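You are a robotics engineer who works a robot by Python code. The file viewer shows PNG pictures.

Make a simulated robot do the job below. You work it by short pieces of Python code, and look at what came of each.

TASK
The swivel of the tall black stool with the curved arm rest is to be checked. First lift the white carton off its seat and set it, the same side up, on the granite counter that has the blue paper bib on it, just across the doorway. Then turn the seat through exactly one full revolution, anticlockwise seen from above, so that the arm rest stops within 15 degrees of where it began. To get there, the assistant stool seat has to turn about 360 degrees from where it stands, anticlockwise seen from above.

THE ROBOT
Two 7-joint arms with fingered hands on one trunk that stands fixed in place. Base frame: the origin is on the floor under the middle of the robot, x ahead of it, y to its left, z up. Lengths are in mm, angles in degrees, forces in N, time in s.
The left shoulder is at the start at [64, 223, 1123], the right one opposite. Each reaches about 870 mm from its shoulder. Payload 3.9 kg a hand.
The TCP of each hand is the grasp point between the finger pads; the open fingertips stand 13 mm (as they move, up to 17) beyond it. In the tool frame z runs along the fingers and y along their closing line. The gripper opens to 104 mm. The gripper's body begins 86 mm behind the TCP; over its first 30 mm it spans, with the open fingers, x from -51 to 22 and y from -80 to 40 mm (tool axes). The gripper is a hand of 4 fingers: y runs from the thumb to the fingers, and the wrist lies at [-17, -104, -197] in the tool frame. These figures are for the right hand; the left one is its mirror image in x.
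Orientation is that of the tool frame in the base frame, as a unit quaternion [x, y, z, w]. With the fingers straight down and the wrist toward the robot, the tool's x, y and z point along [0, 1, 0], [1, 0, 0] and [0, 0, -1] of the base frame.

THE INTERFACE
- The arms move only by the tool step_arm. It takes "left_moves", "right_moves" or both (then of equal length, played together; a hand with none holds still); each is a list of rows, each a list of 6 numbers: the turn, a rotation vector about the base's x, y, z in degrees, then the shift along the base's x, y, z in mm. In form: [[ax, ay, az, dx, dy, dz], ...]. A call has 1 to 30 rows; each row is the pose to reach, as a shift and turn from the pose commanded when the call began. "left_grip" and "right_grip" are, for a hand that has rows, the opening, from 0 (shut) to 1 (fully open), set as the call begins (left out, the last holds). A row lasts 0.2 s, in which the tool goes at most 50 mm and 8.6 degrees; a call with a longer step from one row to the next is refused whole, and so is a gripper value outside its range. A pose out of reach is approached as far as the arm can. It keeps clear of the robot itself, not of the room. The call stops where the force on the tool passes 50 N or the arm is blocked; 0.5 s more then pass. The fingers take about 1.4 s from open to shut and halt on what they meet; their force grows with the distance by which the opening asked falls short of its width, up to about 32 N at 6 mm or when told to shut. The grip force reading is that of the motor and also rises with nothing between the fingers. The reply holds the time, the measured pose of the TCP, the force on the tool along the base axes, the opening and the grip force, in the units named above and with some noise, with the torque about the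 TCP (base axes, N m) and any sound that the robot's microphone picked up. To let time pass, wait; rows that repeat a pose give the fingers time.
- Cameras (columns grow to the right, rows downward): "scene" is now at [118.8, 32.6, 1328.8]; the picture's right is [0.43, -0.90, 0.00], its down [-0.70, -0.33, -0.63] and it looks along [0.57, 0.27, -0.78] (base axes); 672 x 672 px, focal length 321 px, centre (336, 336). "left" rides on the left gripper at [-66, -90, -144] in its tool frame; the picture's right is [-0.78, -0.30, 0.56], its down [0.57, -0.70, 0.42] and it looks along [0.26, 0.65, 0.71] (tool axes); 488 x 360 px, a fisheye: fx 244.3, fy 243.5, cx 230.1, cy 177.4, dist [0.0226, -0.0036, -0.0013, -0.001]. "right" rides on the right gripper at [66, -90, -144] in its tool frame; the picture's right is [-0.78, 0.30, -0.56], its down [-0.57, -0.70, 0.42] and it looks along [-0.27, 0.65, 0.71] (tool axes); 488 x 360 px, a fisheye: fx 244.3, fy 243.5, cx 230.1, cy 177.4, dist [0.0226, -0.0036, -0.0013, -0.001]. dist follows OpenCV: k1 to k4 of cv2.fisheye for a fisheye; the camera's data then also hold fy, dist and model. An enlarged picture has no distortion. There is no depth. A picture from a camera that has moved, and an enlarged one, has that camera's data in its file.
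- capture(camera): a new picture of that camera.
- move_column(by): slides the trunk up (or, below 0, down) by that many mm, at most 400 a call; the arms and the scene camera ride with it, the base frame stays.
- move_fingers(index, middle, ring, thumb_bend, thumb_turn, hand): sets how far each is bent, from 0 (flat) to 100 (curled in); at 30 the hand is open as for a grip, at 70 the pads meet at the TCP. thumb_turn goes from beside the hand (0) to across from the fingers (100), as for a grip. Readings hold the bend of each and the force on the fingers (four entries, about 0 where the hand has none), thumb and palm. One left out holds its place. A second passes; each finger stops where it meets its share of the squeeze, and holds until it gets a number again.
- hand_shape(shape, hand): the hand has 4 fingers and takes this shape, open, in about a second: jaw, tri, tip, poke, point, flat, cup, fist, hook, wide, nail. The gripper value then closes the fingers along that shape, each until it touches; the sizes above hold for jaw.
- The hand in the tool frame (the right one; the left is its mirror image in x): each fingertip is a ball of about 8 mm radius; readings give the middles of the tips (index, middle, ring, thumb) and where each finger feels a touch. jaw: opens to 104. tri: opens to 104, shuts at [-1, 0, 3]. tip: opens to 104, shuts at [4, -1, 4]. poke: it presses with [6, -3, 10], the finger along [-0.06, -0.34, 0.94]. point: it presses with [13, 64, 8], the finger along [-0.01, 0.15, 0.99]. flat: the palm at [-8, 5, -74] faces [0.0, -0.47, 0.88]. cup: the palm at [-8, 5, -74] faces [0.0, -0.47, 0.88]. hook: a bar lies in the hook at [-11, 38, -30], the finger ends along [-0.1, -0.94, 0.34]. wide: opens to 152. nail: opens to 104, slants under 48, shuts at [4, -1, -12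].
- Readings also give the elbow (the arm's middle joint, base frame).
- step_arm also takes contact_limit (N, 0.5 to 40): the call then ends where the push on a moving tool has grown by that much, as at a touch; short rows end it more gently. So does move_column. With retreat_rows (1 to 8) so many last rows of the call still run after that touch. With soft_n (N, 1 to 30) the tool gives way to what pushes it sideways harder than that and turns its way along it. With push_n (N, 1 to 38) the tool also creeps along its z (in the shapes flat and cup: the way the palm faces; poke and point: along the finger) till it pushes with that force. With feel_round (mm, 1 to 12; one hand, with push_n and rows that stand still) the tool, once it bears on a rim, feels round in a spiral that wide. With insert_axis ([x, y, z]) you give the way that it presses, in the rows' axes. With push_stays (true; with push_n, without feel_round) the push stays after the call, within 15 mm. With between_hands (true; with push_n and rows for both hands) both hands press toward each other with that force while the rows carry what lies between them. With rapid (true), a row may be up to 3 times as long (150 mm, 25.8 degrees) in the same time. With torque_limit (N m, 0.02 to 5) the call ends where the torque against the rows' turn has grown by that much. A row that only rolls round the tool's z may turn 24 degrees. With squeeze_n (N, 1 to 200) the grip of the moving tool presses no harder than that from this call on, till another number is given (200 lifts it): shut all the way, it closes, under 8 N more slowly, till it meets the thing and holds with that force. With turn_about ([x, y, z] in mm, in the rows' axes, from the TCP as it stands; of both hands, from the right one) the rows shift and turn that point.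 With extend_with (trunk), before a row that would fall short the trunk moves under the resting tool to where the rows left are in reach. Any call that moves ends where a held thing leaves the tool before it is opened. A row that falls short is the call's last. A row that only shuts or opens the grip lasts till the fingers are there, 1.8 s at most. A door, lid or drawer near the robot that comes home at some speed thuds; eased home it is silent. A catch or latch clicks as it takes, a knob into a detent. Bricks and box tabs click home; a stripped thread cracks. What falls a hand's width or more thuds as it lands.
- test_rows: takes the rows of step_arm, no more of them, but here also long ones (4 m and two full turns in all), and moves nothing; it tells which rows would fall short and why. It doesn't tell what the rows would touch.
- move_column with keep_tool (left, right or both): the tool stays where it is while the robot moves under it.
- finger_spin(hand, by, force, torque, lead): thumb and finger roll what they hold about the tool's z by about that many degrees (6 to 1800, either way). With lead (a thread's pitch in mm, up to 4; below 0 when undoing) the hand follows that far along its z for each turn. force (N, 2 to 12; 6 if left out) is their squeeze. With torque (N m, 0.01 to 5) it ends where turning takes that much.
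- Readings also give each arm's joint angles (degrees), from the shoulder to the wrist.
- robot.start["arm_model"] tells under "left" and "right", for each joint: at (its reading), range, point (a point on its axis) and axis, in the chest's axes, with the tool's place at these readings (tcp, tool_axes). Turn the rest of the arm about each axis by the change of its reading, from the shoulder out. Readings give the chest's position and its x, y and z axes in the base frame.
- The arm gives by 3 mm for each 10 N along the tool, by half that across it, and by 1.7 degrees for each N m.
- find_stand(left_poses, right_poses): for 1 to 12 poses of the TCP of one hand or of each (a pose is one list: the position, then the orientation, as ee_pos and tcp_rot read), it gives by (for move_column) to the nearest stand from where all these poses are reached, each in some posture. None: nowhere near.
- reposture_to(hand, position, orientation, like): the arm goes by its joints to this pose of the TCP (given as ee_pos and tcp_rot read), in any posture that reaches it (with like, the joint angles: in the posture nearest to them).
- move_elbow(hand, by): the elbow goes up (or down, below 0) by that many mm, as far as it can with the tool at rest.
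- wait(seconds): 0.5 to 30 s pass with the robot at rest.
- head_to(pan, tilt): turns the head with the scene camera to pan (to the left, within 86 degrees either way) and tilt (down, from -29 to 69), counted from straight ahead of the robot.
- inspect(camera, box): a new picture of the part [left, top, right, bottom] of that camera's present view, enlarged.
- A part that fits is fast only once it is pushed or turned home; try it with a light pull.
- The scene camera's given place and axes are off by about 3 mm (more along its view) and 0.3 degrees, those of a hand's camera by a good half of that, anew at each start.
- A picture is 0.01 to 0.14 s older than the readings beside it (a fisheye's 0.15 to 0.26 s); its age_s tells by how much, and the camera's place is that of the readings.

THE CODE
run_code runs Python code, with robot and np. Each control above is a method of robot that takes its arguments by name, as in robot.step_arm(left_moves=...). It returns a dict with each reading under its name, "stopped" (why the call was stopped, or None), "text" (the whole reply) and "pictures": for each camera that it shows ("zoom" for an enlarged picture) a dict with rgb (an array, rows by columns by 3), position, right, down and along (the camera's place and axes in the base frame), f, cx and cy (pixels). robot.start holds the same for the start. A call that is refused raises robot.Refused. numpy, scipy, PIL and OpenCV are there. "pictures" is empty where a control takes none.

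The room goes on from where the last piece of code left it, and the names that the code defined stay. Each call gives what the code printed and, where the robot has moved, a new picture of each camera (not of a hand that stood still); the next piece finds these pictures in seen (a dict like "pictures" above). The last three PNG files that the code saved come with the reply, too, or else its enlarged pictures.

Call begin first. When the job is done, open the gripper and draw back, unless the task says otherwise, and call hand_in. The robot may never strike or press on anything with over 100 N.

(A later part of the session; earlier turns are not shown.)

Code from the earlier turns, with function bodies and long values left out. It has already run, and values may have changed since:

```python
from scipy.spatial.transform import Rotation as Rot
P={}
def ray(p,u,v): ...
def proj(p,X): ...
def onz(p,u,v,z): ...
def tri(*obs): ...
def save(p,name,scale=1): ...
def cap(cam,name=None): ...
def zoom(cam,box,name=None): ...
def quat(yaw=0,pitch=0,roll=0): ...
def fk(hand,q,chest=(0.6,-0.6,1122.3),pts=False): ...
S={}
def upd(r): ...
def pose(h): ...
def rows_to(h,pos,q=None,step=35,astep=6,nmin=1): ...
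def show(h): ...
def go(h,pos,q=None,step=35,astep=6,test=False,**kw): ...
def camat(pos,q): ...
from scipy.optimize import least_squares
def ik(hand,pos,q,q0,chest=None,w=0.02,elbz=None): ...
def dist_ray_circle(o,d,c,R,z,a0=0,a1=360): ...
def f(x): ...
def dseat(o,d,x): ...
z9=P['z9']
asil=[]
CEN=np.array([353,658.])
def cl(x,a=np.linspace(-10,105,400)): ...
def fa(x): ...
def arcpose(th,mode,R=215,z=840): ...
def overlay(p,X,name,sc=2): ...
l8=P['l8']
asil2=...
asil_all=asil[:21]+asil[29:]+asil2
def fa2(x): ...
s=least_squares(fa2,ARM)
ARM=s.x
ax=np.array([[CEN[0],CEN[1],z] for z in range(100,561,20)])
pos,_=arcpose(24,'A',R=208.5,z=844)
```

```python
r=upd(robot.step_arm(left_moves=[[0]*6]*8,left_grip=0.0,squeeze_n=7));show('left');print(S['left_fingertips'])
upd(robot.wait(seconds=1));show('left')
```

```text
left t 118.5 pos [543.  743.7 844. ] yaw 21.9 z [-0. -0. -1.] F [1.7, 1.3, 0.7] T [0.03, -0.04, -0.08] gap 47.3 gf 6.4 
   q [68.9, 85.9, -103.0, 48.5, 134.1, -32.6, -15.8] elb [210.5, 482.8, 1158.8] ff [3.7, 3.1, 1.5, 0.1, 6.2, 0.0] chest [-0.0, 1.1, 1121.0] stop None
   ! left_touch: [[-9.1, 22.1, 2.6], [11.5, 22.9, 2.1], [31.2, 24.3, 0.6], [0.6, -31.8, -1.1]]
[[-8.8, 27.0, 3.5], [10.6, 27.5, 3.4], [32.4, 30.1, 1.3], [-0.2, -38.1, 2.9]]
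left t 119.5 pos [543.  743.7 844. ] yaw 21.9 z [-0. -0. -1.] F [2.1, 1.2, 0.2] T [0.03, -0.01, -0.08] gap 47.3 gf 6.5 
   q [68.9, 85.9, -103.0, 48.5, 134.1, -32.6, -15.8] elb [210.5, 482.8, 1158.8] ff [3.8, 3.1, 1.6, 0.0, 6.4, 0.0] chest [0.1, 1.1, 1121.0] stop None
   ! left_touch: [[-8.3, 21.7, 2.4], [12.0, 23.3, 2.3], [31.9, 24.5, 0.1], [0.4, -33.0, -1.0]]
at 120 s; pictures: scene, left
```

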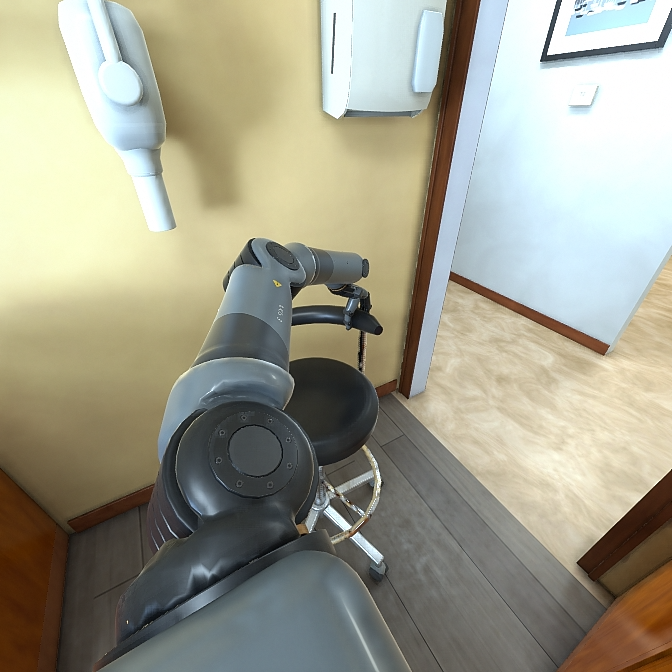

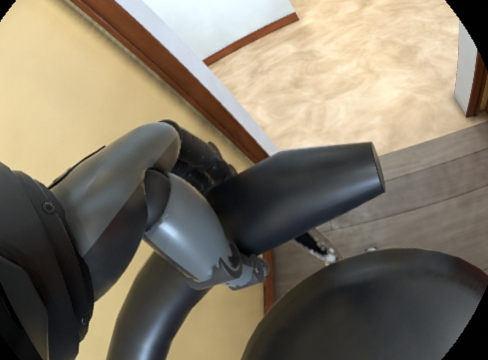

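```python
u=np.array([np.cos(np.radians(22)),np.sin(np.radians(22)),0])
r=upd(robot.step_arm(left_moves=[[0,0,0,*map(float,-u*k)] for k in (1,2,2.5,2.5,2.5)],left_grip=0.0,squeeze_n=14));show('left')
upd(robot.wait(seconds=1));show('left')
G={'p':pose('left')[0].copy(),'phi':0.0}
def theta(): 
    p=pose('left')[0];return np.degrees(np.arctan2(p[1]-CEN[1],p[0]-CEN[0]))%360
def arcrows(d,st=2.0,hold=0):
    n=int(np.ceil(abs(d)/st));p=G['p'];c=np.r_[CEN,p[2]];rows=[]
    for i in range(n):
        a=d*(i+1)/n;X=Rot.from_euler('z',a,degrees=True).apply(p-c)+c
        rows.append([0,0,float(a),*map(float,X-p)])
    return rows+[rows[-1]]*hold
def arc(d,st=2.0,**kw):
    rows=arcrows(d,st,hold=3)
    r=upd(robot.step_arm(left_moves=rows,**kw))
    ok=r['stopped'] is None and 'out of reach' not in r['text']
    if ok: G['p']=G['p']+np.array(rows[-1][3:]);G['phi']+=d
    th=np.radians(theta());F=np.array(S['left_force']);p=pose('left')[0]
    print('phi',G['phi'],'theta %.1f R %.1f'%(theta(),np.linalg.norm(p[:2]-CEN)),'Frad %.1f Ftan %.1f Fz %.1f'%(F[0]*np.cos(th)+F[1]*np.sin(th),-F[0]*np.sin(th)+F[1]*np.cos(th),F[2]))
    show('left');return ok
print(robot.test_rows(left_moves=arcrows(140,5))['text'])
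arc(12,1.0,contact_limit=15)
```

```text
left t 120.6 pos [542.4 743.4 843.5] yaw 21.9 z [-0. -0. -1.] F [5.7, 2.2, -0.3] T [0.02, -0.03, -0.02] gap 45.5 gf 14.3 
   q [69.3, 86.6, -103.3, 49.6, 133.8, -32.2, -15.4] elb [207.6, 480.9, 1162.0] ff [9.5, 5.8, 3.1, 0.0, 13.3, 0.0] chest [1.7, 0.9, 1120.6] stop None
   ! left_touch: [[-8.8, 23.1, 1.4], [10.4, 22.7, 2.3], [31.8, 23.2, -0.9], [-0.8, -33.2, -0.4]]
left t 121.6 pos [542.3 743.4 843.5] yaw 21.9 z [-0. -0. -1.] F [6.8, 2.5, -0.6] T [0.02, -0.04, -0.03] gap 45.5 gf 14.0 
   q [69.3, 86.7, -103.4, 49.9, 133.7, -32.1, -15.3] elb [208.9, 482.1, 1160.3] ff [9.8, 6.4, 3.5, 0.0, 12.4, 0.1] chest [2.0, 1.1, 1120.6] stop None
   ! left_touch: [[-7.9, 22.6, 1.4], [11.3, 23.7, 1.9], [32.1, 25.5, -1.3], [-0.1, -31.2, -1.0]]
every row is in reach
left fingertips at the last pose, as now bent (base frame): [[128.0, 730.0, 841.0], [120.0, 712.0, 841.0], [112.0, 692.0, 845.0], [186.0, 702.0, 842.0]]
phi 12.0 theta 36.4 R 208.0 Frad 8.4 Ftan -1.1 Fz -0.1
left t 124.8 pos [520.5 781.3 843.6] yaw 33.4 z [ 0.   -0.01 -1.  ] F [7.4, 4.1, -0.1] T [0.08, -0.01, 0.01] gap 45.4 gf 13.9 
   q [68.1, 85.5, -106.2, 45.1, 131.3, -31.1, -4.0] elb [211.1, 483.6, 1157.6] ff [10.0, 6.7, 3.2, 0.1, 12.2, 0.0] chest [1.8, 1.1, 1120.6] stop None
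   ! left_touch: [[-9.6, 22.7, 1.6], [11.3, 24.2, 1.2], [31.5, 22.9, -1.0], [-0.7, -30.8, -0.8]]
at 125 s; pictures: scene, left
```

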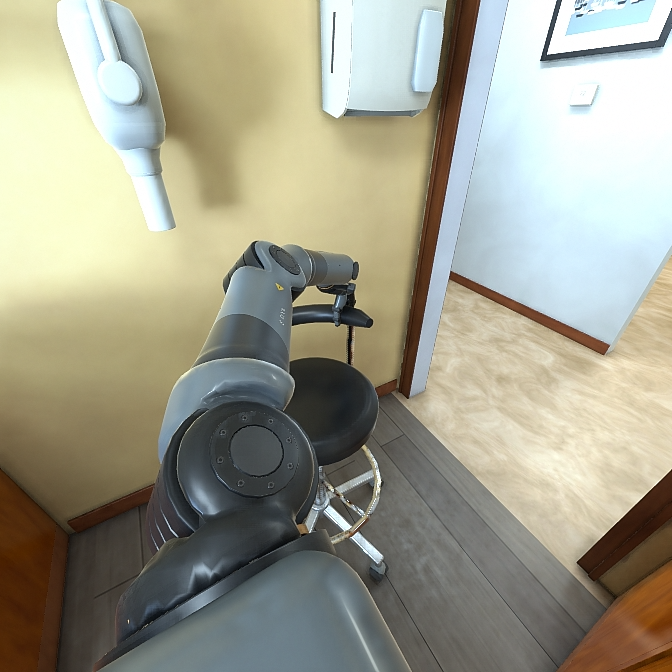

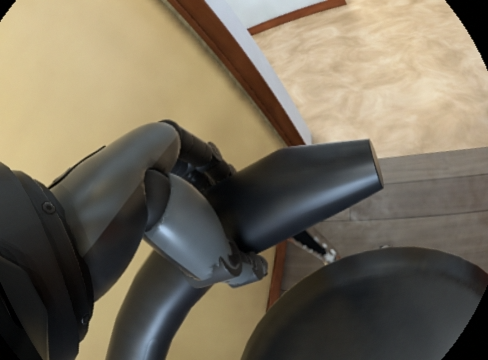

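```python
def frt():
    th=np.radians(theta());F=np.array(S['left_force'])
    return F[0]*np.cos(th)+F[1]*np.sin(th),-F[0]*np.sin(th)+F[1]*np.cos(th),F[2]
def relax(k=0.25):
    fr,ft,fz=frt();th=np.radians(theta())
    d=np.array([np.cos(th),np.sin(th),0])*np.clip(k*fr,-3,3)+np.array([0,0,np.clip(k*fz,-2,2) if abs(fz)>2 else 0])
    upd(robot.step_arm(left_moves=[[0,0,0,*map(float,d)]]*4));G['p']=G['p']+d
    print('  relax',d,'->',np.round(frt(),1))
relax()
for i in range(3):
    if not arc(15,1.5,contact_limit=15): break
    if abs(frt()[0])>2.5 or abs(frt()[2])>3: relax()
```

```text
relax [1.69 1.24 0.  ] -> [ 3.2 -1.4  0.8]
phi 27.0 theta 51.7 R 210.4 Frad 5.3 Ftan -0.5 Fz 0.0
left t 128.7 pos [483.4 823.1 843.4] yaw 48.9 z [ 0. -0. -1.] F [3.7, 3.8, 0.0] T [0.01, -0.02, -0.05] gap 45.5 gf 13.6 
   q [72.0, 85.2, -119.7, 43.9, 129.1, -28.5, 14.7] elb [210.7, 483.9, 1156.9] ff [8.9, 7.4, 3.0, 0.0, 13.4, 0.0] chest [0.4, -0.1, 1119.6] stop None
   ! left_touch: [[-8.8, 22.9, 2.0], [10.4, 23.2, 1.1], [32.4, 23.7, -0.9], [-0.4, -31.8, -1.4]]
  relax [0.82 1.03 0.  ] -> [ 4.3 -0.7 -0.7]
phi 42.0 theta 66.7 R 210.7 Frad 7.0 Ftan -0.7 Fz -0.3
left t 132.6 pos [436.4 851.5 841.6] yaw 63.6 z [-0.   -0.01 -1.  ] F [3.4, 6.2, -0.3] T [0.01, -0.01, 0.02] gap 45.3 gf 14.0 
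   q [70.2, 88.9, -121.3, 48.2, 114.8, -28.4, 39.1] elb [190.7, 487.5, 1161.5] ff [9.2, 7.2, 2.8, 0.1, 12.8, 0.1] chest [0.8, 1.7, 1122.9] stop None
   ! left_touch: [[-8.8, 22.1, 2.3], [10.2, 22.8, 2.0], [31.7, 23.6, -1.5], [-0.1, -32.2, -2.0]]
  relax [0.7  1.62 0.  ] -> [ 1.   0.4 -2.3]
phi 57.0 theta 81.4 R 212.5 Frad 1.2 Ftan -0.0 Fz -4.2
left t 137.2 pos [384.7 868.1 842.9] yaw 78.7 z [ 0.   -0.01 -1.  ] F [0.2, 1.2, -4.2] T [0.08, -0.01, -0.02] gap 44.9 gf 13.7 
   q [72.6, 94.8, -125.9, 56.0, 100.3, -31.2, 63.8] elb [163.1, 491.7, 1178.0] ff [8.0, 6.7, 1.5, 0.0, 14.5, 0.1] chest [-0.0, 2.6, 1120.4] stop None
   ! left_touch: [[-9.0, 22.5, 2.4], [10.8, 21.7, 2.4], [31.5, 23.5, -0.9], [0.3, -32.2, -1.9]]
  relax [ 0.05  0.3  -1.05] -> [ 1.1  0.2 -2.1]
at 138 s; pictures: scene, left
```

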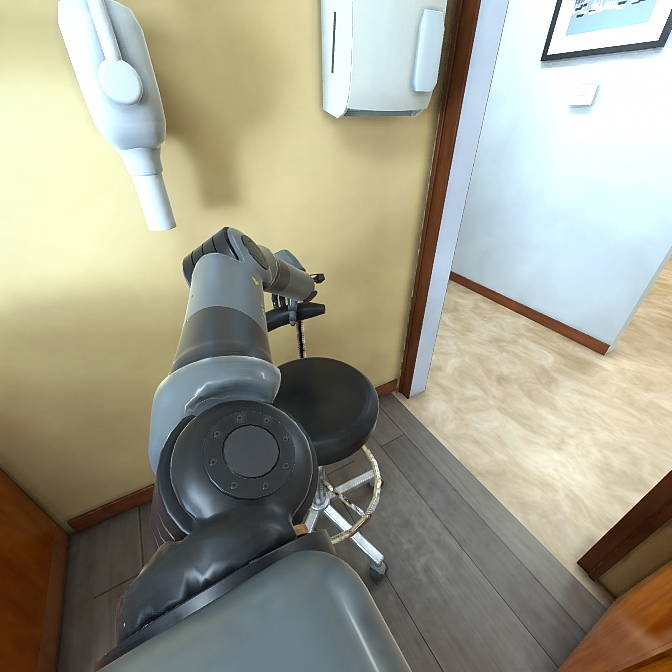

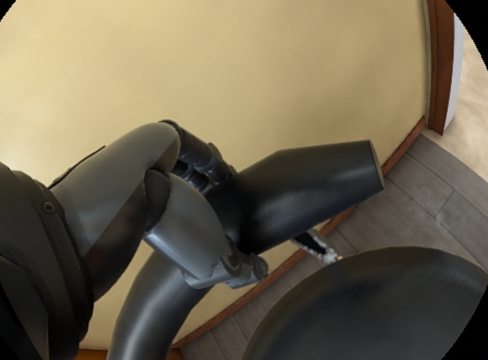

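```python
print(robot.test_rows(left_moves=arcrows(86,3))['text'])
for i in range(3):
    if not arc(15,1.5,contact_limit=15): break
    if abs(frt()[0])>2.5 or abs(frt()[2])>3: relax()
```

```text
every row is in reach
left fingertips at the last pose, as now bent (base frame): [[120.0, 719.0, 840.0], [114.0, 700.0, 840.0], [107.0, 681.0, 843.0], [179.0, 694.0, 841.0]]
phi 72.0 theta 97.0 R 213.0 Frad 1.9 Ftan -1.5 Fz 0.1
left t 141.0 pos [327.  869.4 843.1] yaw 94.0 z [ 0. -0. -1.] F [1.3, 2.1, 0.1] T [0.0, -0.02, 0.02] gap 44.9 gf 14.0 
   q [70.9, 101.9, -123.5, 64.6, 87.7, -38.4, 84.8] elb [130.3, 499.0, 1187.3] ff [7.9, 6.4, 2.0, 0.0, 13.9, 0.1] chest [-0.1, 2.5, 1122.6] stop None
   ! left_touch: [[-8.9, 22.0, 1.8], [10.8, 21.8, 2.0], [32.1, 23.1, 0.4], [-0.4, -32.1, -2.4]]
phi 87.0 theta 111.5 R 213.2 Frad 1.3 Ftan -0.7 Fz 0.1
left t 144.0 pos [274.7 856.3 842.6] yaw 108.8 z [ 0. -0. -1.] F [0.2, 1.5, 0.1] T [-0.01, 0.02, -0.01] gap 44.9 gf 14.3 
   q [71.5, 108.7, -122.8, 73.3, 81.1, -47.5, 100.6] elb [100.2, 501.6, 1199.5] ff [7.7, 6.3, 1.9, 0.0, 14.0, 0.0] chest [-0.3, 2.6, 1122.6] stop None
   ! left_touch: [[-8.7, 22.5, 2.9], [11.4, 21.6, 2.4], [32.3, 23.0, 0.5], [-0.6, -31.4, -1.7]]
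phi 102.0 theta 126.9 R 213.4 Frad 1.9 Ftan -0.7 Fz -0.2
left t 147.1 pos [224.9 828.7 842.9] yaw 123.8 z [ 0.01 -0.   -1.  ] F [-0.6, 1.9, -0.2] T [0.0, -0.07, -0.02] gap 44.9 gf 14.0 
   q [71.3, 115.8, -120.9, 83.0, 77.9, -57.5, 115.0] elb [63.6, 497.6, 1215.9] ff [7.6, 5.9, 2.6, 0.0, 14.0, 0.0] chest [-0.4, 2.7, 1122.6] stop None
   ! left_touch: [[-9.4, 21.6, 1.7], [11.1, 22.0, 1.7], [31.5, 22.7, -1.4], [-0.7, -32.4, -1.7]]
at 147 s; pictures: scene, left
```

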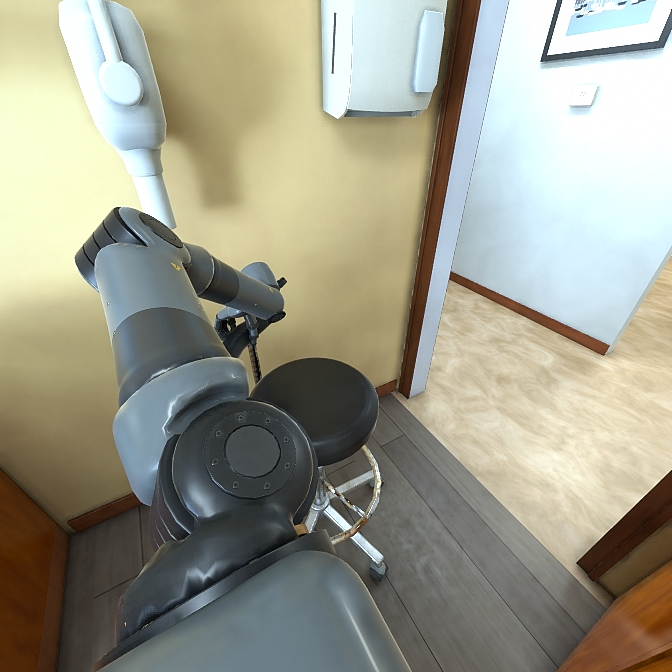

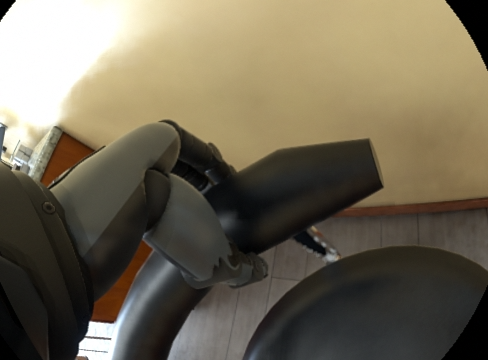

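```python
print(robot.test_rows(left_moves=arcrows(54,2))['text'])
for d in (15,15,12):
    if not arc(d,1.5,contact_limit=15): break
    if abs(frt()[0])>2.5 or abs(frt()[2])>3: relax()
```

```text
every row is in reach
left fingertips at the last pose, as now bent (base frame): [[112.0, 666.0, 840.0], [110.0, 646.0, 840.0], [108.0, 625.0, 844.0], [175.0, 654.0, 841.0]]
phi 117.0 theta 141.8 R 213.4 Frad 0.1 Ftan -2.1 Fz -1.7
left t 150.6 pos [185.4 790.1 842.1] yaw 138.8 z [ 0.01 -0.   -1.  ] F [1.2, 1.7, -1.7] T [0.03, 0.03, 0.08] gap 44.8 gf 14.3 
   q [70.8, 122.1, -118.6, 92.3, 78.4, -67.4, 128.3] elb [38.1, 491.4, 1221.1] ff [7.7, 5.9, 2.2, 0.0, 15.7, 0.0] chest [-0.2, 3.0, 1122.6] stop None
   ! left_touch: [[-9.4, 22.1, 2.7], [11.3, 21.8, 2.4], [31.5, 22.5, -1.2], [-1.0, -33.2, -2.1]]
phi 132.0 theta 156.8 R 214.2 Frad -0.8 Ftan -1.3 Fz -2.9
left t 153.6 pos [156.1 742.3 842.9] yaw 153.8 z [ 0. -0. -1.] F [1.3, 0.9, -2.9] T [0.0, 0.0, 0.11] gap 44.7 gf 14.1 
   q [73.4, 127.5, -118.6, 100.6, 81.0, -77.4, 141.9] elb [11.7, 487.1, 1226.5] ff [7.9, 5.9, 2.0, 0.0, 16.2, 0.0] chest [-0.1, 2.9, 1122.2] stop None
   ! left_touch: [[-8.5, 20.7, 2.2], [11.3, 21.6, 2.3], [32.0, 21.6, -0.8], [-0.1, -33.2, -1.7]]
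phi 144.0 theta 168.6 R 214.7 Frad -2.9 Ftan -0.5 Fz -3.0
left t 156.2 pos [142.5 700.5 843.3] yaw 165.8 z [ 0.    0.01 -1.  ] F [2.9, -0.1, -3.0] T [0.05, 0.01, 0.13] gap 43.6 gf 14.1 
   q [73.0, 130.5, -116.6, 107.0, 85.4, -83.8, 154.1] elb [-1.8, 479.2, 1230.7] ff [6.7, 6.0, 1.9, 0.0, 16.4, 0.1] chest [0.1, 2.8, 1122.2] stop None
   ! left_touch: [[-9.3, 20.9, 2.0], [11.1, 20.5, 2.1], [32.2, 21.8, -1.1], [-0.3, -33.5, -2.7]]
  relax [ 0.7  -0.14 -0.75] -> [-2.3 -0.9 -1.5]
at 157 s; pictures: scene, left
```

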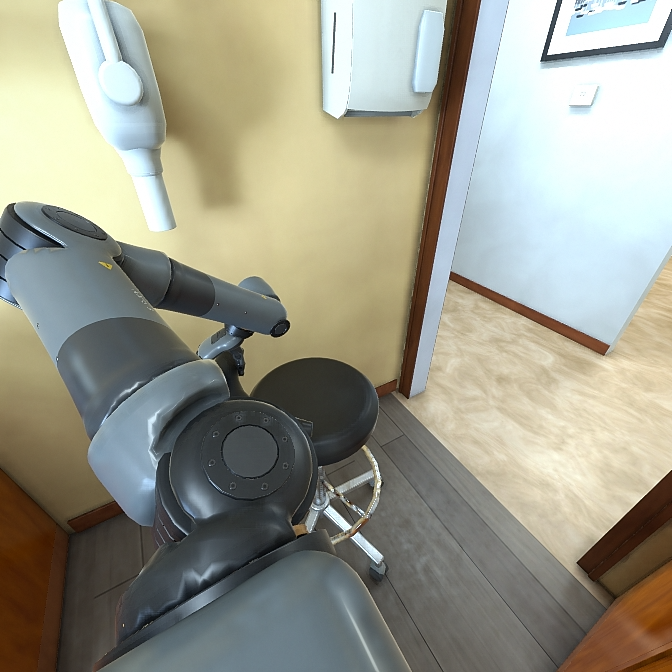

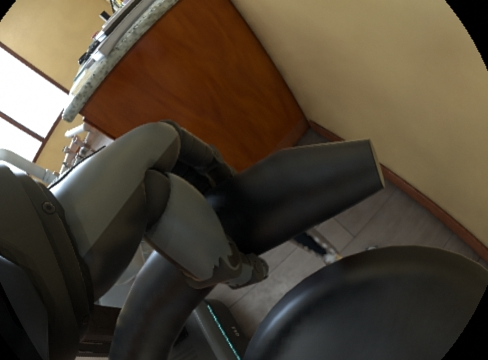

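```python
arc(10,1.5,contact_limit=15)
if abs(frt()[0])>2.5 or abs(frt()[2])>3: relax()
for cz in (1122,1160,1200):
  print('chest',cz)
  for q0 in ([90,130,-130,115,120,-90,-130],[-50,92,20,110,120,-90,-130]):
    for th in (215,225,240,270):
        pos,q=arcpose(th,'A',R=222,z=825)
        x,e,PP=ik('left',pos,quat(th-3),q0,chest=[0,0,cz],w=0.01,elbz=cz+80)
        if e<3:q0=x
        print(th,x.round(),round(e),PP[3].round())
```

```text
phi 154.0 theta 178.6 R 214.1 Frad -1.5 Ftan -1.1 Fz -1.7
left t 159.3 pos [139.  663.1 843.1] yaw 175.9 z [-0.  0. -1.] F [1.5, 1.1, -1.7] T [0.01, 0.01, 0.14] gap 43.3 gf 14.2 
   q [75.0, 132.4, -116.3, 111.4, 90.2, -88.8, 164.7] elb [-7.3, 476.2, 1227.5] ff [7.5, 5.6, 1.4, 0.0, 16.0, 0.0] chest [0.7, 2.4, 1121.5] stop None
   ! left_touch: [[-9.1, 20.9, 2.3], [10.8, 21.1, 1.7], [31.6, 22.2, -0.8], [0.1, -32.7, -3.0]]
chest 1122
215 [  92.  134. -125.  121.  108.  -94. -153.] 0 [ -20.  479. 1202.]
225 [  93.  132. -124.  121.  115.  -91. -142.] 0 [  -8.  483. 1202.]
240 [  97.  127. -125.  119.  124.  -84. -127.] 0 [  15.  491. 1202.]
270 [ 122.  116. -147.  108.  136.  -67. -103.] 0 [  77.  500. 1203.]
215 [ -66.   79.   43.  117.  106. -104. -147.] 2 [ -49.  492. 1147.]
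225 [ -66.   83.   44.  117.  114.  -98. -136.] 2 [ -33.  497. 1156.]
240 [ -66.   90.   44.  115.  124.  -88. -122.] 1 [  -1.  503. 1173.]
270 [ -55.  106.   31.  104.  143.  -67. -103.] 0 [  77.  501. 1202.]
chest 1160
215 [  92.  129. -132.  118.  108.  -86. -154.] 0 [   5.  488. 1240.]
225 [  94.  127. -132.  118.  115.  -83. -144.] 0 [  16.  491. 1240.]
240 [  99.  122. -134.  116.  124.  -77. -130.] 0 [  41.  497. 1240.]
270 [  46.  109.  -77.  107.  144.  -61. -109.] 0 [ 105.  501. 1242.]
215 [ -66.   84.   36.  114.  106.  -95. -149.] 2 [ -28.  498. 1194.]
225 [ -66.   88.   36.  114.  114.  -90. -139.] 1 [ -10.  502. 1203.]
240 [ -66.   96.   36.  112.  126.  -79. -127.] 1 [  27.  505. 1221.]
270 [  23.  108.  -54.  107.  144.  -61. -108.] 0 [ 101.  502. 1238.]
chest 1200
215 [  94.  121. -141.  113.  110.  -77. -156.] 0 [  41.  497. 1280.]
225 [  97.  119. -142.  114.  117.  -74. -146.] 0 [  53.  498. 1280.]
240 [ 104.  113. -147.  111.  128.  -68. -135.] 0 [  82.  500. 1284.]
270 [  83.  101. -122.  102.  149.  -55. -116.] 0 [ 143.  496. 1280.]
215 [ -66.   94.   26.  110.  110.  -83. -152.] 2 [  12.  505. 1251.]
225 [ -66.   99.   26.  110.  119.  -78. -144.] 1 [  34.  505. 1262.]
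240 [ -63.  108.   23.  108.  134.  -68. -135.] 0 [  79.  501. 1280.]
270 [  81.  102. -120.  102.  148.  -55. -116.] 0 [ 141.  497. 1279.]
at 159 s; pictures: scene, left
```

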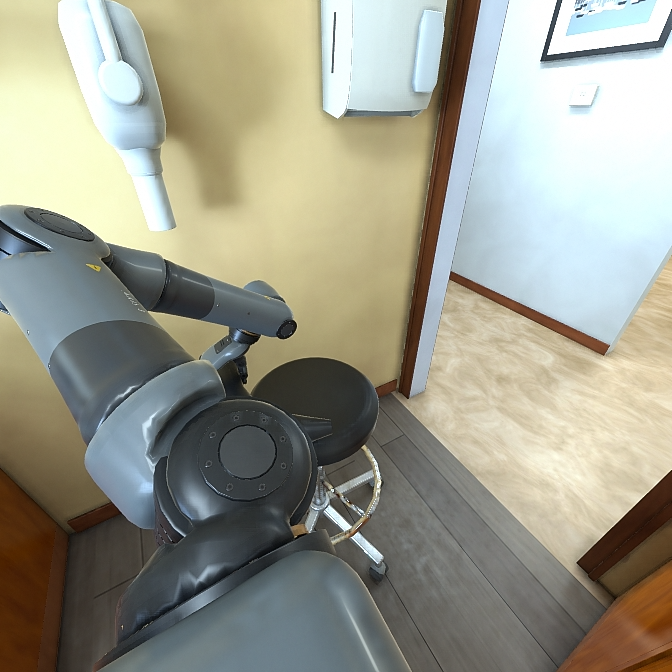

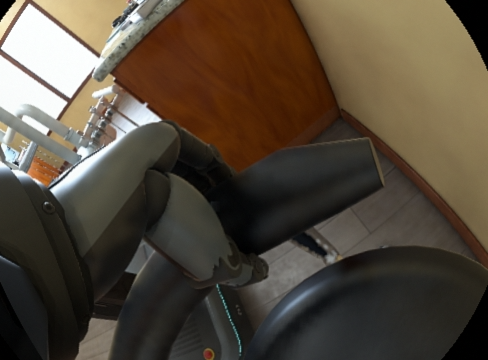

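```python
P['e1_scene']=seen['scene'];P['e1_left']=seen['left']
PHI1=G['phi']
r=upd(robot.step_arm(left_moves=[[0]*6]*8,left_grip=1.0));show('left')
P['e1_open']=cap('left')
p0,_=pose('left')
go('left',p0+[0,0,40],step=8,contact_limit=5)
upd(robot.move_column(by=90));show('left')
CEN0=CEN.copy();CEN=np.array([350.5,660.3])
def armpts(phi,a=np.arange(0,101,10)):
    global CEN
    keep=CEN;CEN=CEN0;X=cl(ARM-np.array([3,0,0,0,0,0]),np.array(a,float));CEN=keep
    c=np.r_[CEN,0];return Rot.from_euler('z',phi,degrees=True).apply(X-c)+c
upd(robot.wait(seconds=0.5))
overlay(cap('left','l10'),armpts(154),'a.png')
```

```text
left t 163.1 pos [138.8 662.9 843.4] yaw 175.7 z [-0.  0. -1.] F [0.0, 0.9, 0.3] T [-0.01, -0.01, 0.0] gap 96.2 gf 0.0 
   q [74.9, 132.3, -116.3, 111.2, 90.2, -88.6, 164.5] elb [-7.3, 476.2, 1227.5] ff [0.0, 0.0, 0.0, 0.0, 0.0, 0.0] chest [0.6, 0.1, 1120.2] stop None
left t 165.4 pos [139.5 662.3 884.2] yaw 175.9 z [ 0.    0.01 -1.  ] F [0.2, 0.3, 0.9] T [0.01, -0.05, 0.01] gap 96.2 gf 0.1 
   q [74.8, 136.5, -110.1, 113.1, 90.9, -94.8, 162.5] elb [-25.6, 464.6, 1233.9] ff [0.0, 0.1, 0.0, 0.1, 0.0, 0.1] chest [0.5, -0.0, 1120.1] stop None
left t 167.1 pos [138.3 664.5 972.2] yaw 175.9 z [-0.  0. -1.] F [0.1, -0.2, -1.2] T [0.03, -0.02, 0.0] gap 96.2 gf 0.1 
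   q [76.8, 136.8, -111.6, 112.9, 90.0, -95.4, 162.5] elb [-26.6, 464.2, 1321.1] ff [0.0, 0.0, 0.0, 0.1, 0.0, 0.1] chest [1.1, -0.2, 1212.1] stop None
at 168 s; pictures: scene, right, left, a.png
```

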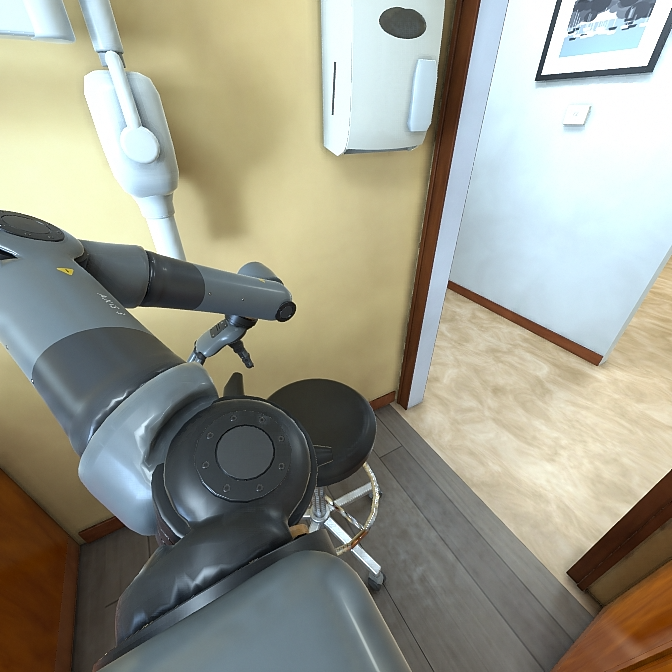

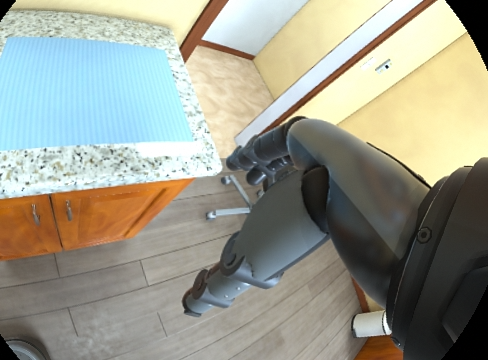

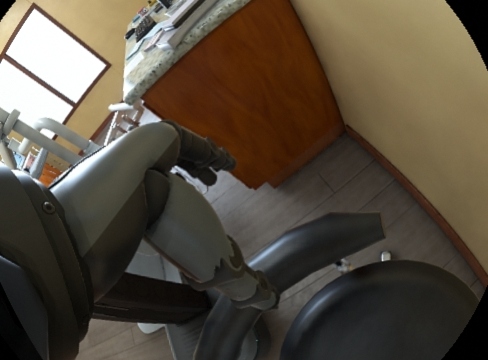

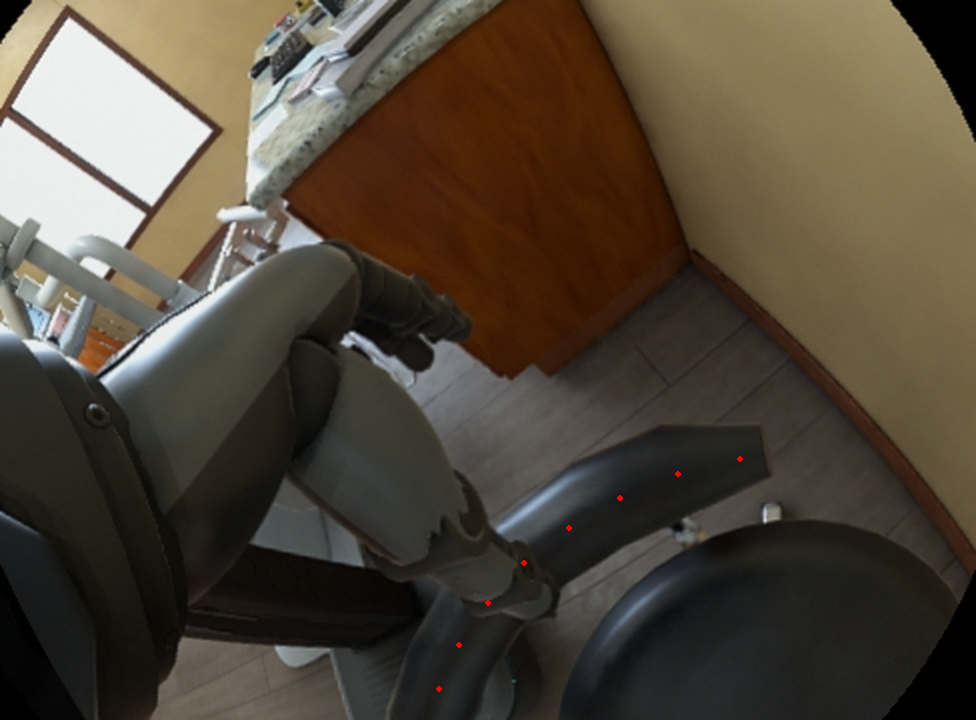

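```python
def airarc(d,st=5):
    G['p']=pose('left')[0].copy();rows=arcrows(d,st)
    t=robot.test_rows(left_moves=rows)['text'].split('\n')[0];print(t)
    if 'every row' not in t: return False
    r=upd(robot.step_arm(left_moves=rows));print('theta',theta());show('left')
    return r['stopped'] is None and 'out of reach' not in r['text']
for d in (-80,-80,-60):
    if not airarc(d): break
```

```text
every row is in reach
theta 98.7935822923469
left t 173.8 pos [318.2 869.1 973.1] yaw 95.7 z [ 0. -0. -1.] F [-0.3, -0.1, -0.4] T [-0.03, 0.04, 0.04] gap 96.2 gf 0.0 
   q [69.2, 107.9, -113.9, 68.3, 83.7, -45.4, 83.4] elb [107.0, 500.8, 1291.5] ff [0.0, 0.1, 0.1, 0.1, 0.1, 0.0] chest [0.6, -0.3, 1212.1] stop None
every row is in reach
theta 18.589894964311778
left t 177.6 pos [550.  727.4 974. ] yaw 15.7 z [-0. -0. -1.] F [0.4, -0.4, 0.1] T [-0.01, 0.02, -0.01] gap 96.2 gf 0.1 
   q [66.9, 90.3, -91.3, 53.3, 126.6, -38.7, -17.7] elb [191.4, 488.6, 1258.9] ff [0.0, 0.0, 0.1, 0.0, 0.0, 0.0] chest [0.8, -0.4, 1212.4] stop None
every row is in reach
theta 318.52707301695
left t 180.7 pos [508.1 521.  973.5] yaw -44.5 z [-0.01  0.   -1.  ] F [-0.6, 0.3, 0.3] T [0.03, 0.03, -0.01] gap 96.2 gf 0.1 
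   q [60.0, 103.0, -76.6, 85.9, 141.4, -53.9, -65.1] elb [135.1, 498.4, 1287.0] ff [0.1, 0.0, 0.0, 0.1, 0.0, 0.1] chest [0.7, -0.4, 1212.4] stop None
at 181 s; pictures: scene, left
```

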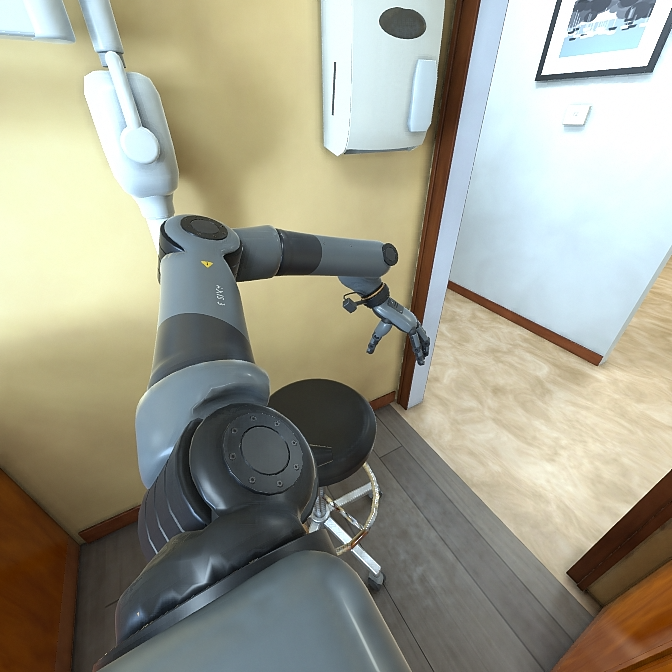

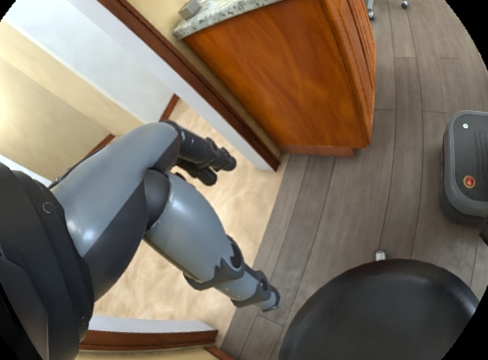

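```python
ok=airarc(-55)
if ok:
    upd(robot.wait(seconds=0.5));overlay(cap('left','l11'),armpts(154),'b.png')
    airarc(-43)
upd(robot.wait(seconds=0.5))
overlay(cap('left','l12'),armpts(154),'a.png')
for s_ in (60,66,72):
    X=armpts(154,[s_])[0];print(s_,X,np.linalg.norm(X[:2]-CEN),np.degrees(np.arctan2(*(X[:2]-CEN)[::-1]))%360)
```

```text
every row is in reach
theta 263.7046663634431
left t 185.4 pos [327.3 450.  973.6] yaw -99.5 z [ 0.  0. -1.] F [-0.3, 0.7, -0.9] T [0.0, -0.03, -0.02] gap 96.2 gf 0.0 
   q [64.6, 121.1, -85.0, 113.1, 143.9, -75.8, -108.7] elb [51.5, 489.2, 1329.4] ff [0.1, 0.0, 0.0, 0.0, 0.1, 0.0] chest [0.4, 0.8, 1212.8] stop None
every row is in reach
theta 220.29349219046603
left t 189.2 pos [188.8 523.2 972.4] yaw -142.1 z [ 0. -0. -1.] F [-0.4, 0.4, -0.8] T [-0.04, 0.03, 0.01] gap 96.2 gf 0.0 
   q [58.4, 133.2, -88.9, 120.9, 126.9, -91.5, -151.9] elb [3.1, 465.5, 1353.4] ff [0.0, 0.1, 0.1, 0.1, 0.0, 0.1] chest [0.5, 1.1, 1212.8] stop None
60 [168.74 541.7  830.19] 217.03592382302003 213.1248152337915
66 [180.94 522.23 827.51] 218.661169922178 219.1564012647098
72 [195.27 504.01 824.83] 220.2795679516567 225.19667102810516
at 190 s; pictures: scene, left, b.png, a.png
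```

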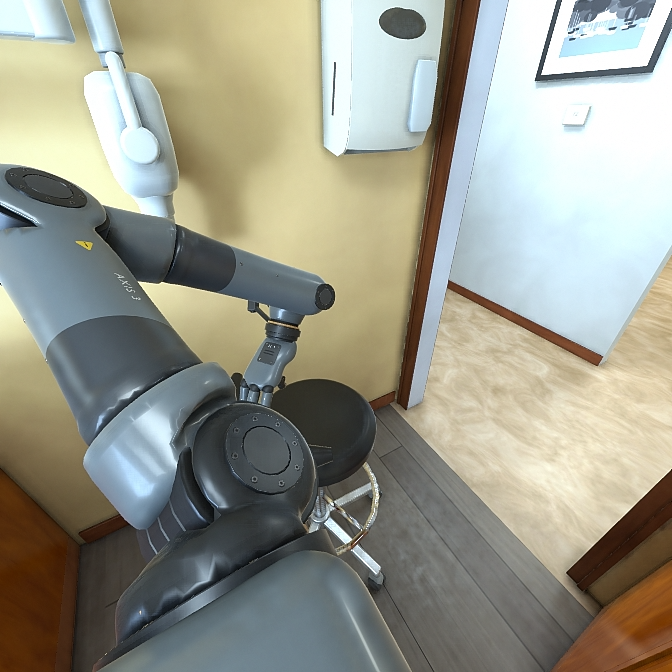

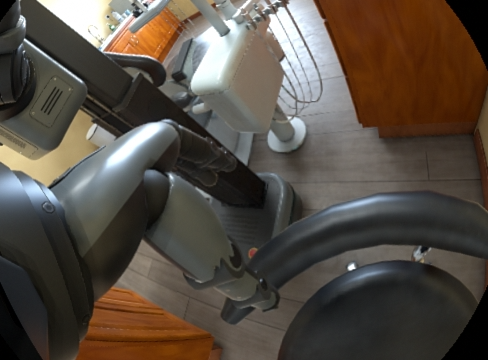

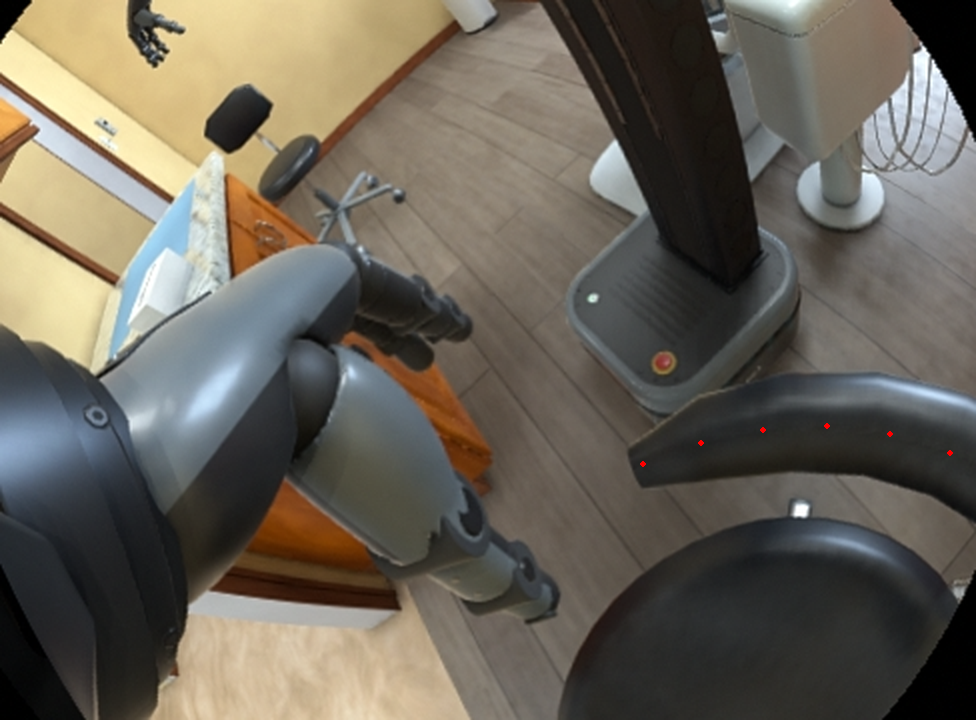

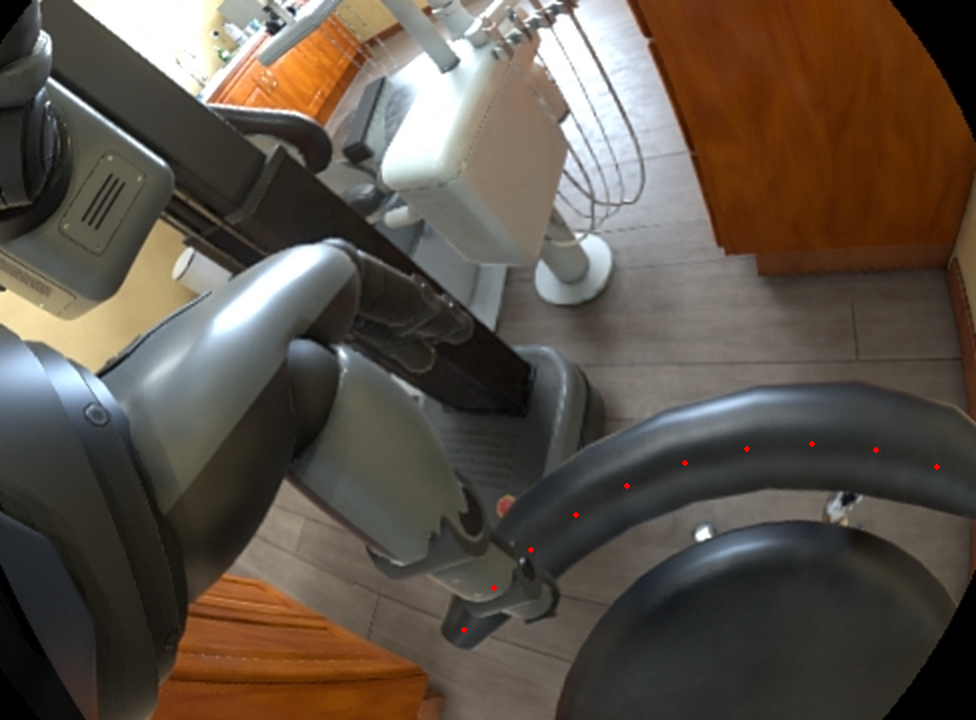

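```python
X=armpts(154,[66])[0]
go('left',[X[0],X[1],985],quat(217),step=10)
upd(robot.move_column(by=-110,contact_limit=5));show('left')
go('left',[X[0],X[1],826],quat(217),step=6,contact_limit=4)
upd(robot.wait(seconds=0.5))
overlay(cap('left','l13'),armpts(154),'a.png')
G['p']=pose('left')[0].copy()
print(robot.test_rows(left_moves=arcrows(206,7))['text'])
```

```text
left t 192.8 pos [182.4 523.7 985.4] yaw -143.2 z [ 0.    0.01 -1.  ] F [0.7, 0.3, 0.0] T [0.03, 0.0, 0.02] gap 96.2 gf 0.0 
   q [58.5, 135.9, -87.8, 122.8, 126.6, -92.9, -152.6] elb [-8.8, 457.6, 1355.9] ff [0.0, 0.1, 0.0, 0.0, 0.0, 0.0] chest [0.6, 0.9, 1212.8] stop None
left t 200.2 pos [180.6 523.  876.2] yaw -143.2 z [ 0.    0.01 -1.  ] F [0.2, 0.3, -0.4] T [0.03, 0.02, 0.0] gap 96.2 gf 0.1 
   q [58.3, 135.8, -87.8, 122.7, 126.6, -92.7, -152.7] elb [-5.4, 459.3, 1251.5] ff [0.1, 0.0, 0.1, 0.0, 0.0, 0.0] chest [0.4, 0.3, 1103.8] stop None
left t 202.8 pos [180.6 521.8 827.1] yaw -143.0 z [-0. -0. -1.] F [-0.3, 0.9, -0.9] T [0.02, 0.02, 0.01] gap 96.2 gf 0.0 
   q [55.5, 129.9, -92.4, 120.9, 124.3, -85.1, -153.2] elb [20.3, 473.7, 1239.6] ff [0.1, 0.0, 0.0, 0.0, 0.0, 0.1] chest [0.3, 0.2, 1103.8] stop None
every row is in reach
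left fingertips at the last pose, as now bent (base frame): [[480.0, 906.0, 823.0], [460.0, 918.0, 822.0], [439.0, 928.0, 825.0], [416.0, 806.0, 824.0]]
at 204 s; pictures: scene, right, left, a.png
```

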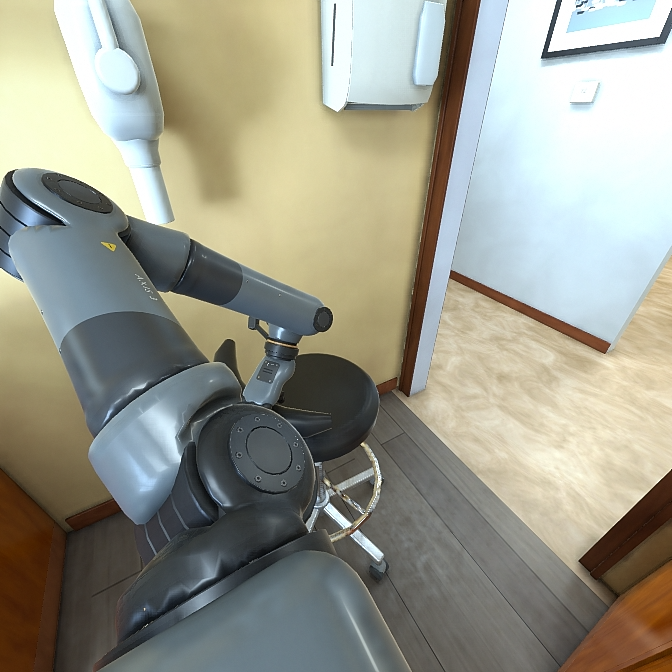

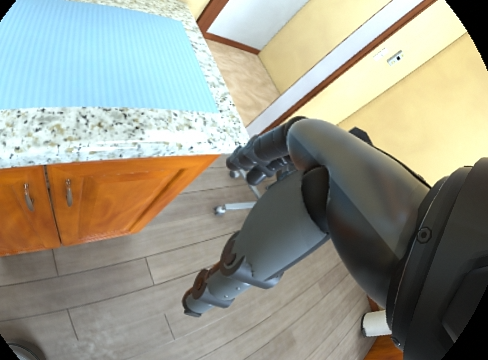

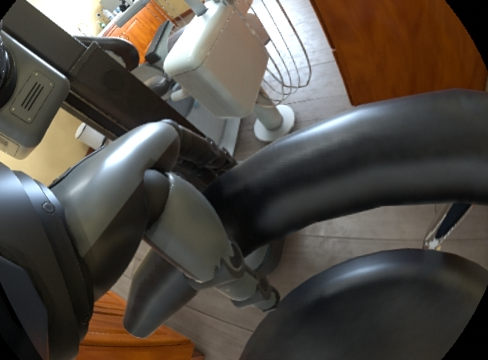

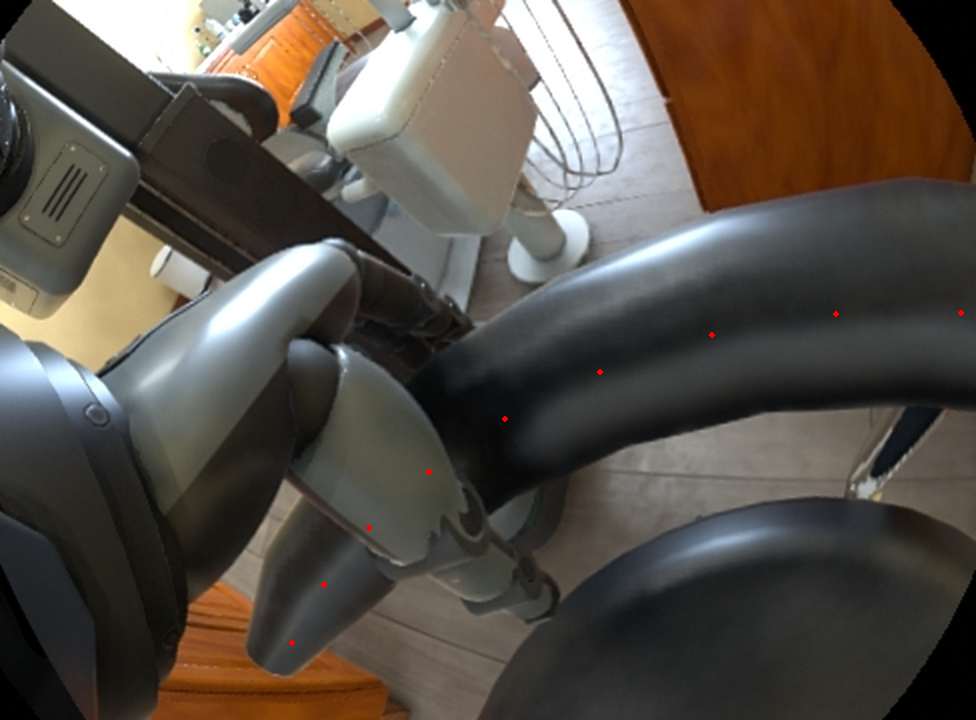

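```python
r=upd(robot.step_arm(left_moves=[[0]*6]*8,left_grip=0.0,squeeze_n=7));show('left')
r=upd(robot.step_arm(left_moves=[[0]*6]*6,left_grip=0.0,squeeze_n=13));show('left')
upd(robot.wait(seconds=0.7));print(frt())
G['p']=pose('left')[0].copy();G['phi']=154.0;TH2=theta()
P['g2_left']=cap('left')
if abs(frt()[0])>2.5 or abs(frt()[2])>3: relax()
for d in (11,15,15,15):
    if not arc(d,1.5,contact_limit=15): break
    if abs(frt()[0])>2.5 or abs(frt()[2])>3: relax()
```

```text
left t 210.1 pos [180.6 523.1 826.4] yaw -143.0 z [-0. -0. -1.] F [-1.1, -0.7, -0.4] T [-0.04, 0.01, 0.0] gap 47.8 gf 6.8 
   q [55.5, 129.8, -92.5, 120.9, 124.3, -85.0, -153.3] elb [17.7, 474.7, 1240.1] ff [4.7, 2.4, 1.1, 0.0, 6.4, 0.1] chest [0.2, 0.4, 1103.7] stop None
   ! left_touch: [[-10.2, 25.4, 2.2], [11.5, 24.8, 1.4], [31.4, 24.6, -2.6], [0.6, -28.4, -1.0]]
left t 211.4 pos [180.5 523.1 826.3] yaw -143.0 z [ 0. -0. -1.] F [-1.8, -1.3, -0.2] T [-0.02, -0.01, -0.05] gap 46.3 gf 13.0 
   q [55.5, 129.9, -92.5, 120.9, 124.3, -84.9, -153.3] elb [17.7, 474.7, 1240.1] ff [8.4, 4.3, 1.7, 0.0, 11.6, 0.0] chest [0.2, 0.4, 1103.7] stop None
   ! left_touch: [[-10.3, 26.0, 1.7], [10.9, 25.3, 2.2], [32.1, 24.8, -2.1], [0.0, -28.2, -0.8]]
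(np.float64(2.2199246239228945), np.float64(0.5214735507202585), np.float64(0.7))
phi 165.0 theta 230.0 R 218.2 Frad 1.4 Ftan -1.7 Fz 0.3
left t 214.5 pos [210.2 493.2 825.2] yaw -131.6 z [ 0. -0. -1.] F [-2.2, 0.0, 0.3] T [-0.01, -0.03, -0.06] gap 46.0 gf 13.1 
   q [57.0, 127.8, -90.8, 120.6, 130.9, -82.4, -141.8] elb [23.4, 476.6, 1234.2] ff [8.2, 4.3, 1.8, 0.0, 12.0, 0.0] chest [0.2, 0.3, 1103.7] stop None
   ! left_touch: [[-9.3, 24.7, 0.7], [11.2, 24.8, 1.9], [31.8, 24.4, -1.3], [0.3, -29.1, -1.4]]
phi 180.0 theta 245.1 R 218.2 Frad -0.0 Ftan -1.3 Fz 0.1
left t 217.8 pos [258.6 462.4 823.2] yaw -117.0 z [ 0. -0. -1.] F [-1.2, 0.6, 0.1] T [-0.03, 0.03, -0.02] gap 45.3 gf 13.2 
   q [58.6, 123.7, -88.6, 118.4, 137.8, -77.3, -127.1] elb [44.4, 484.7, 1224.9] ff [6.1, 3.7, 2.6, 0.0, 11.7, 0.0] chest [0.3, 0.2, 1103.8] stop None
   ! left_touch: [[-9.5, 25.7, 2.4], [11.2, 24.7, 2.1], [31.8, 24.2, -1.3], [-0.2, -28.6, -1.7]]
phi 195.0 theta 260.6 R 219.5 Frad 0.3 Ftan 0.0 Fz -0.2
left t 220.9 pos [314.5 443.8 824.8] yaw -102.1 z [ 0.01 -0.   -1.  ] F [0.0, -0.3, -0.2] T [0.06, 0.0, 0.03] gap 45.1 gf 12.2 
   q [59.7, 118.8, -86.5, 114.0, 143.0, -70.9, -113.9] elb [63.1, 491.4, 1214.1] ff [6.3, 3.6, 2.4, 0.0, 12.0, 0.1] chest [0.4, 0.3, 1103.8] stop None
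   ! left_touch: [[-9.2, 25.0, 2.6], [10.7, 24.0, 0.8], [31.7, 23.7, -1.5], [-0.4, -29.2, -2.2]]
phi 210.0 theta 275.7 R 218.9 Frad -1.8 Ftan 0.1 Fz 0.1
left t 224.1 pos [372.1 442.5 824.1] yaw -86.8 z [ 0.   -0.01 -1.  ] F [-0.1, 1.8, 0.1] T [0.07, 0.03, 0.02] gap 44.7 gf 13.5 
   q [60.2, 113.7, -84.6, 108.0, 145.8, -64.5, -101.3] elb [85.9, 499.3, 1201.2] ff [5.9, 3.5, 2.4, 0.1, 12.9, 0.1] chest [0.6, 0.8, 1103.8] stop None
   ! left_touch: [[-8.4, 24.8, 1.9], [11.3, 23.3, 1.5], [31.8, 24.1, -1.8], [0.8, -29.0, -1.4]]
at 224 s; pictures: scene, left
```

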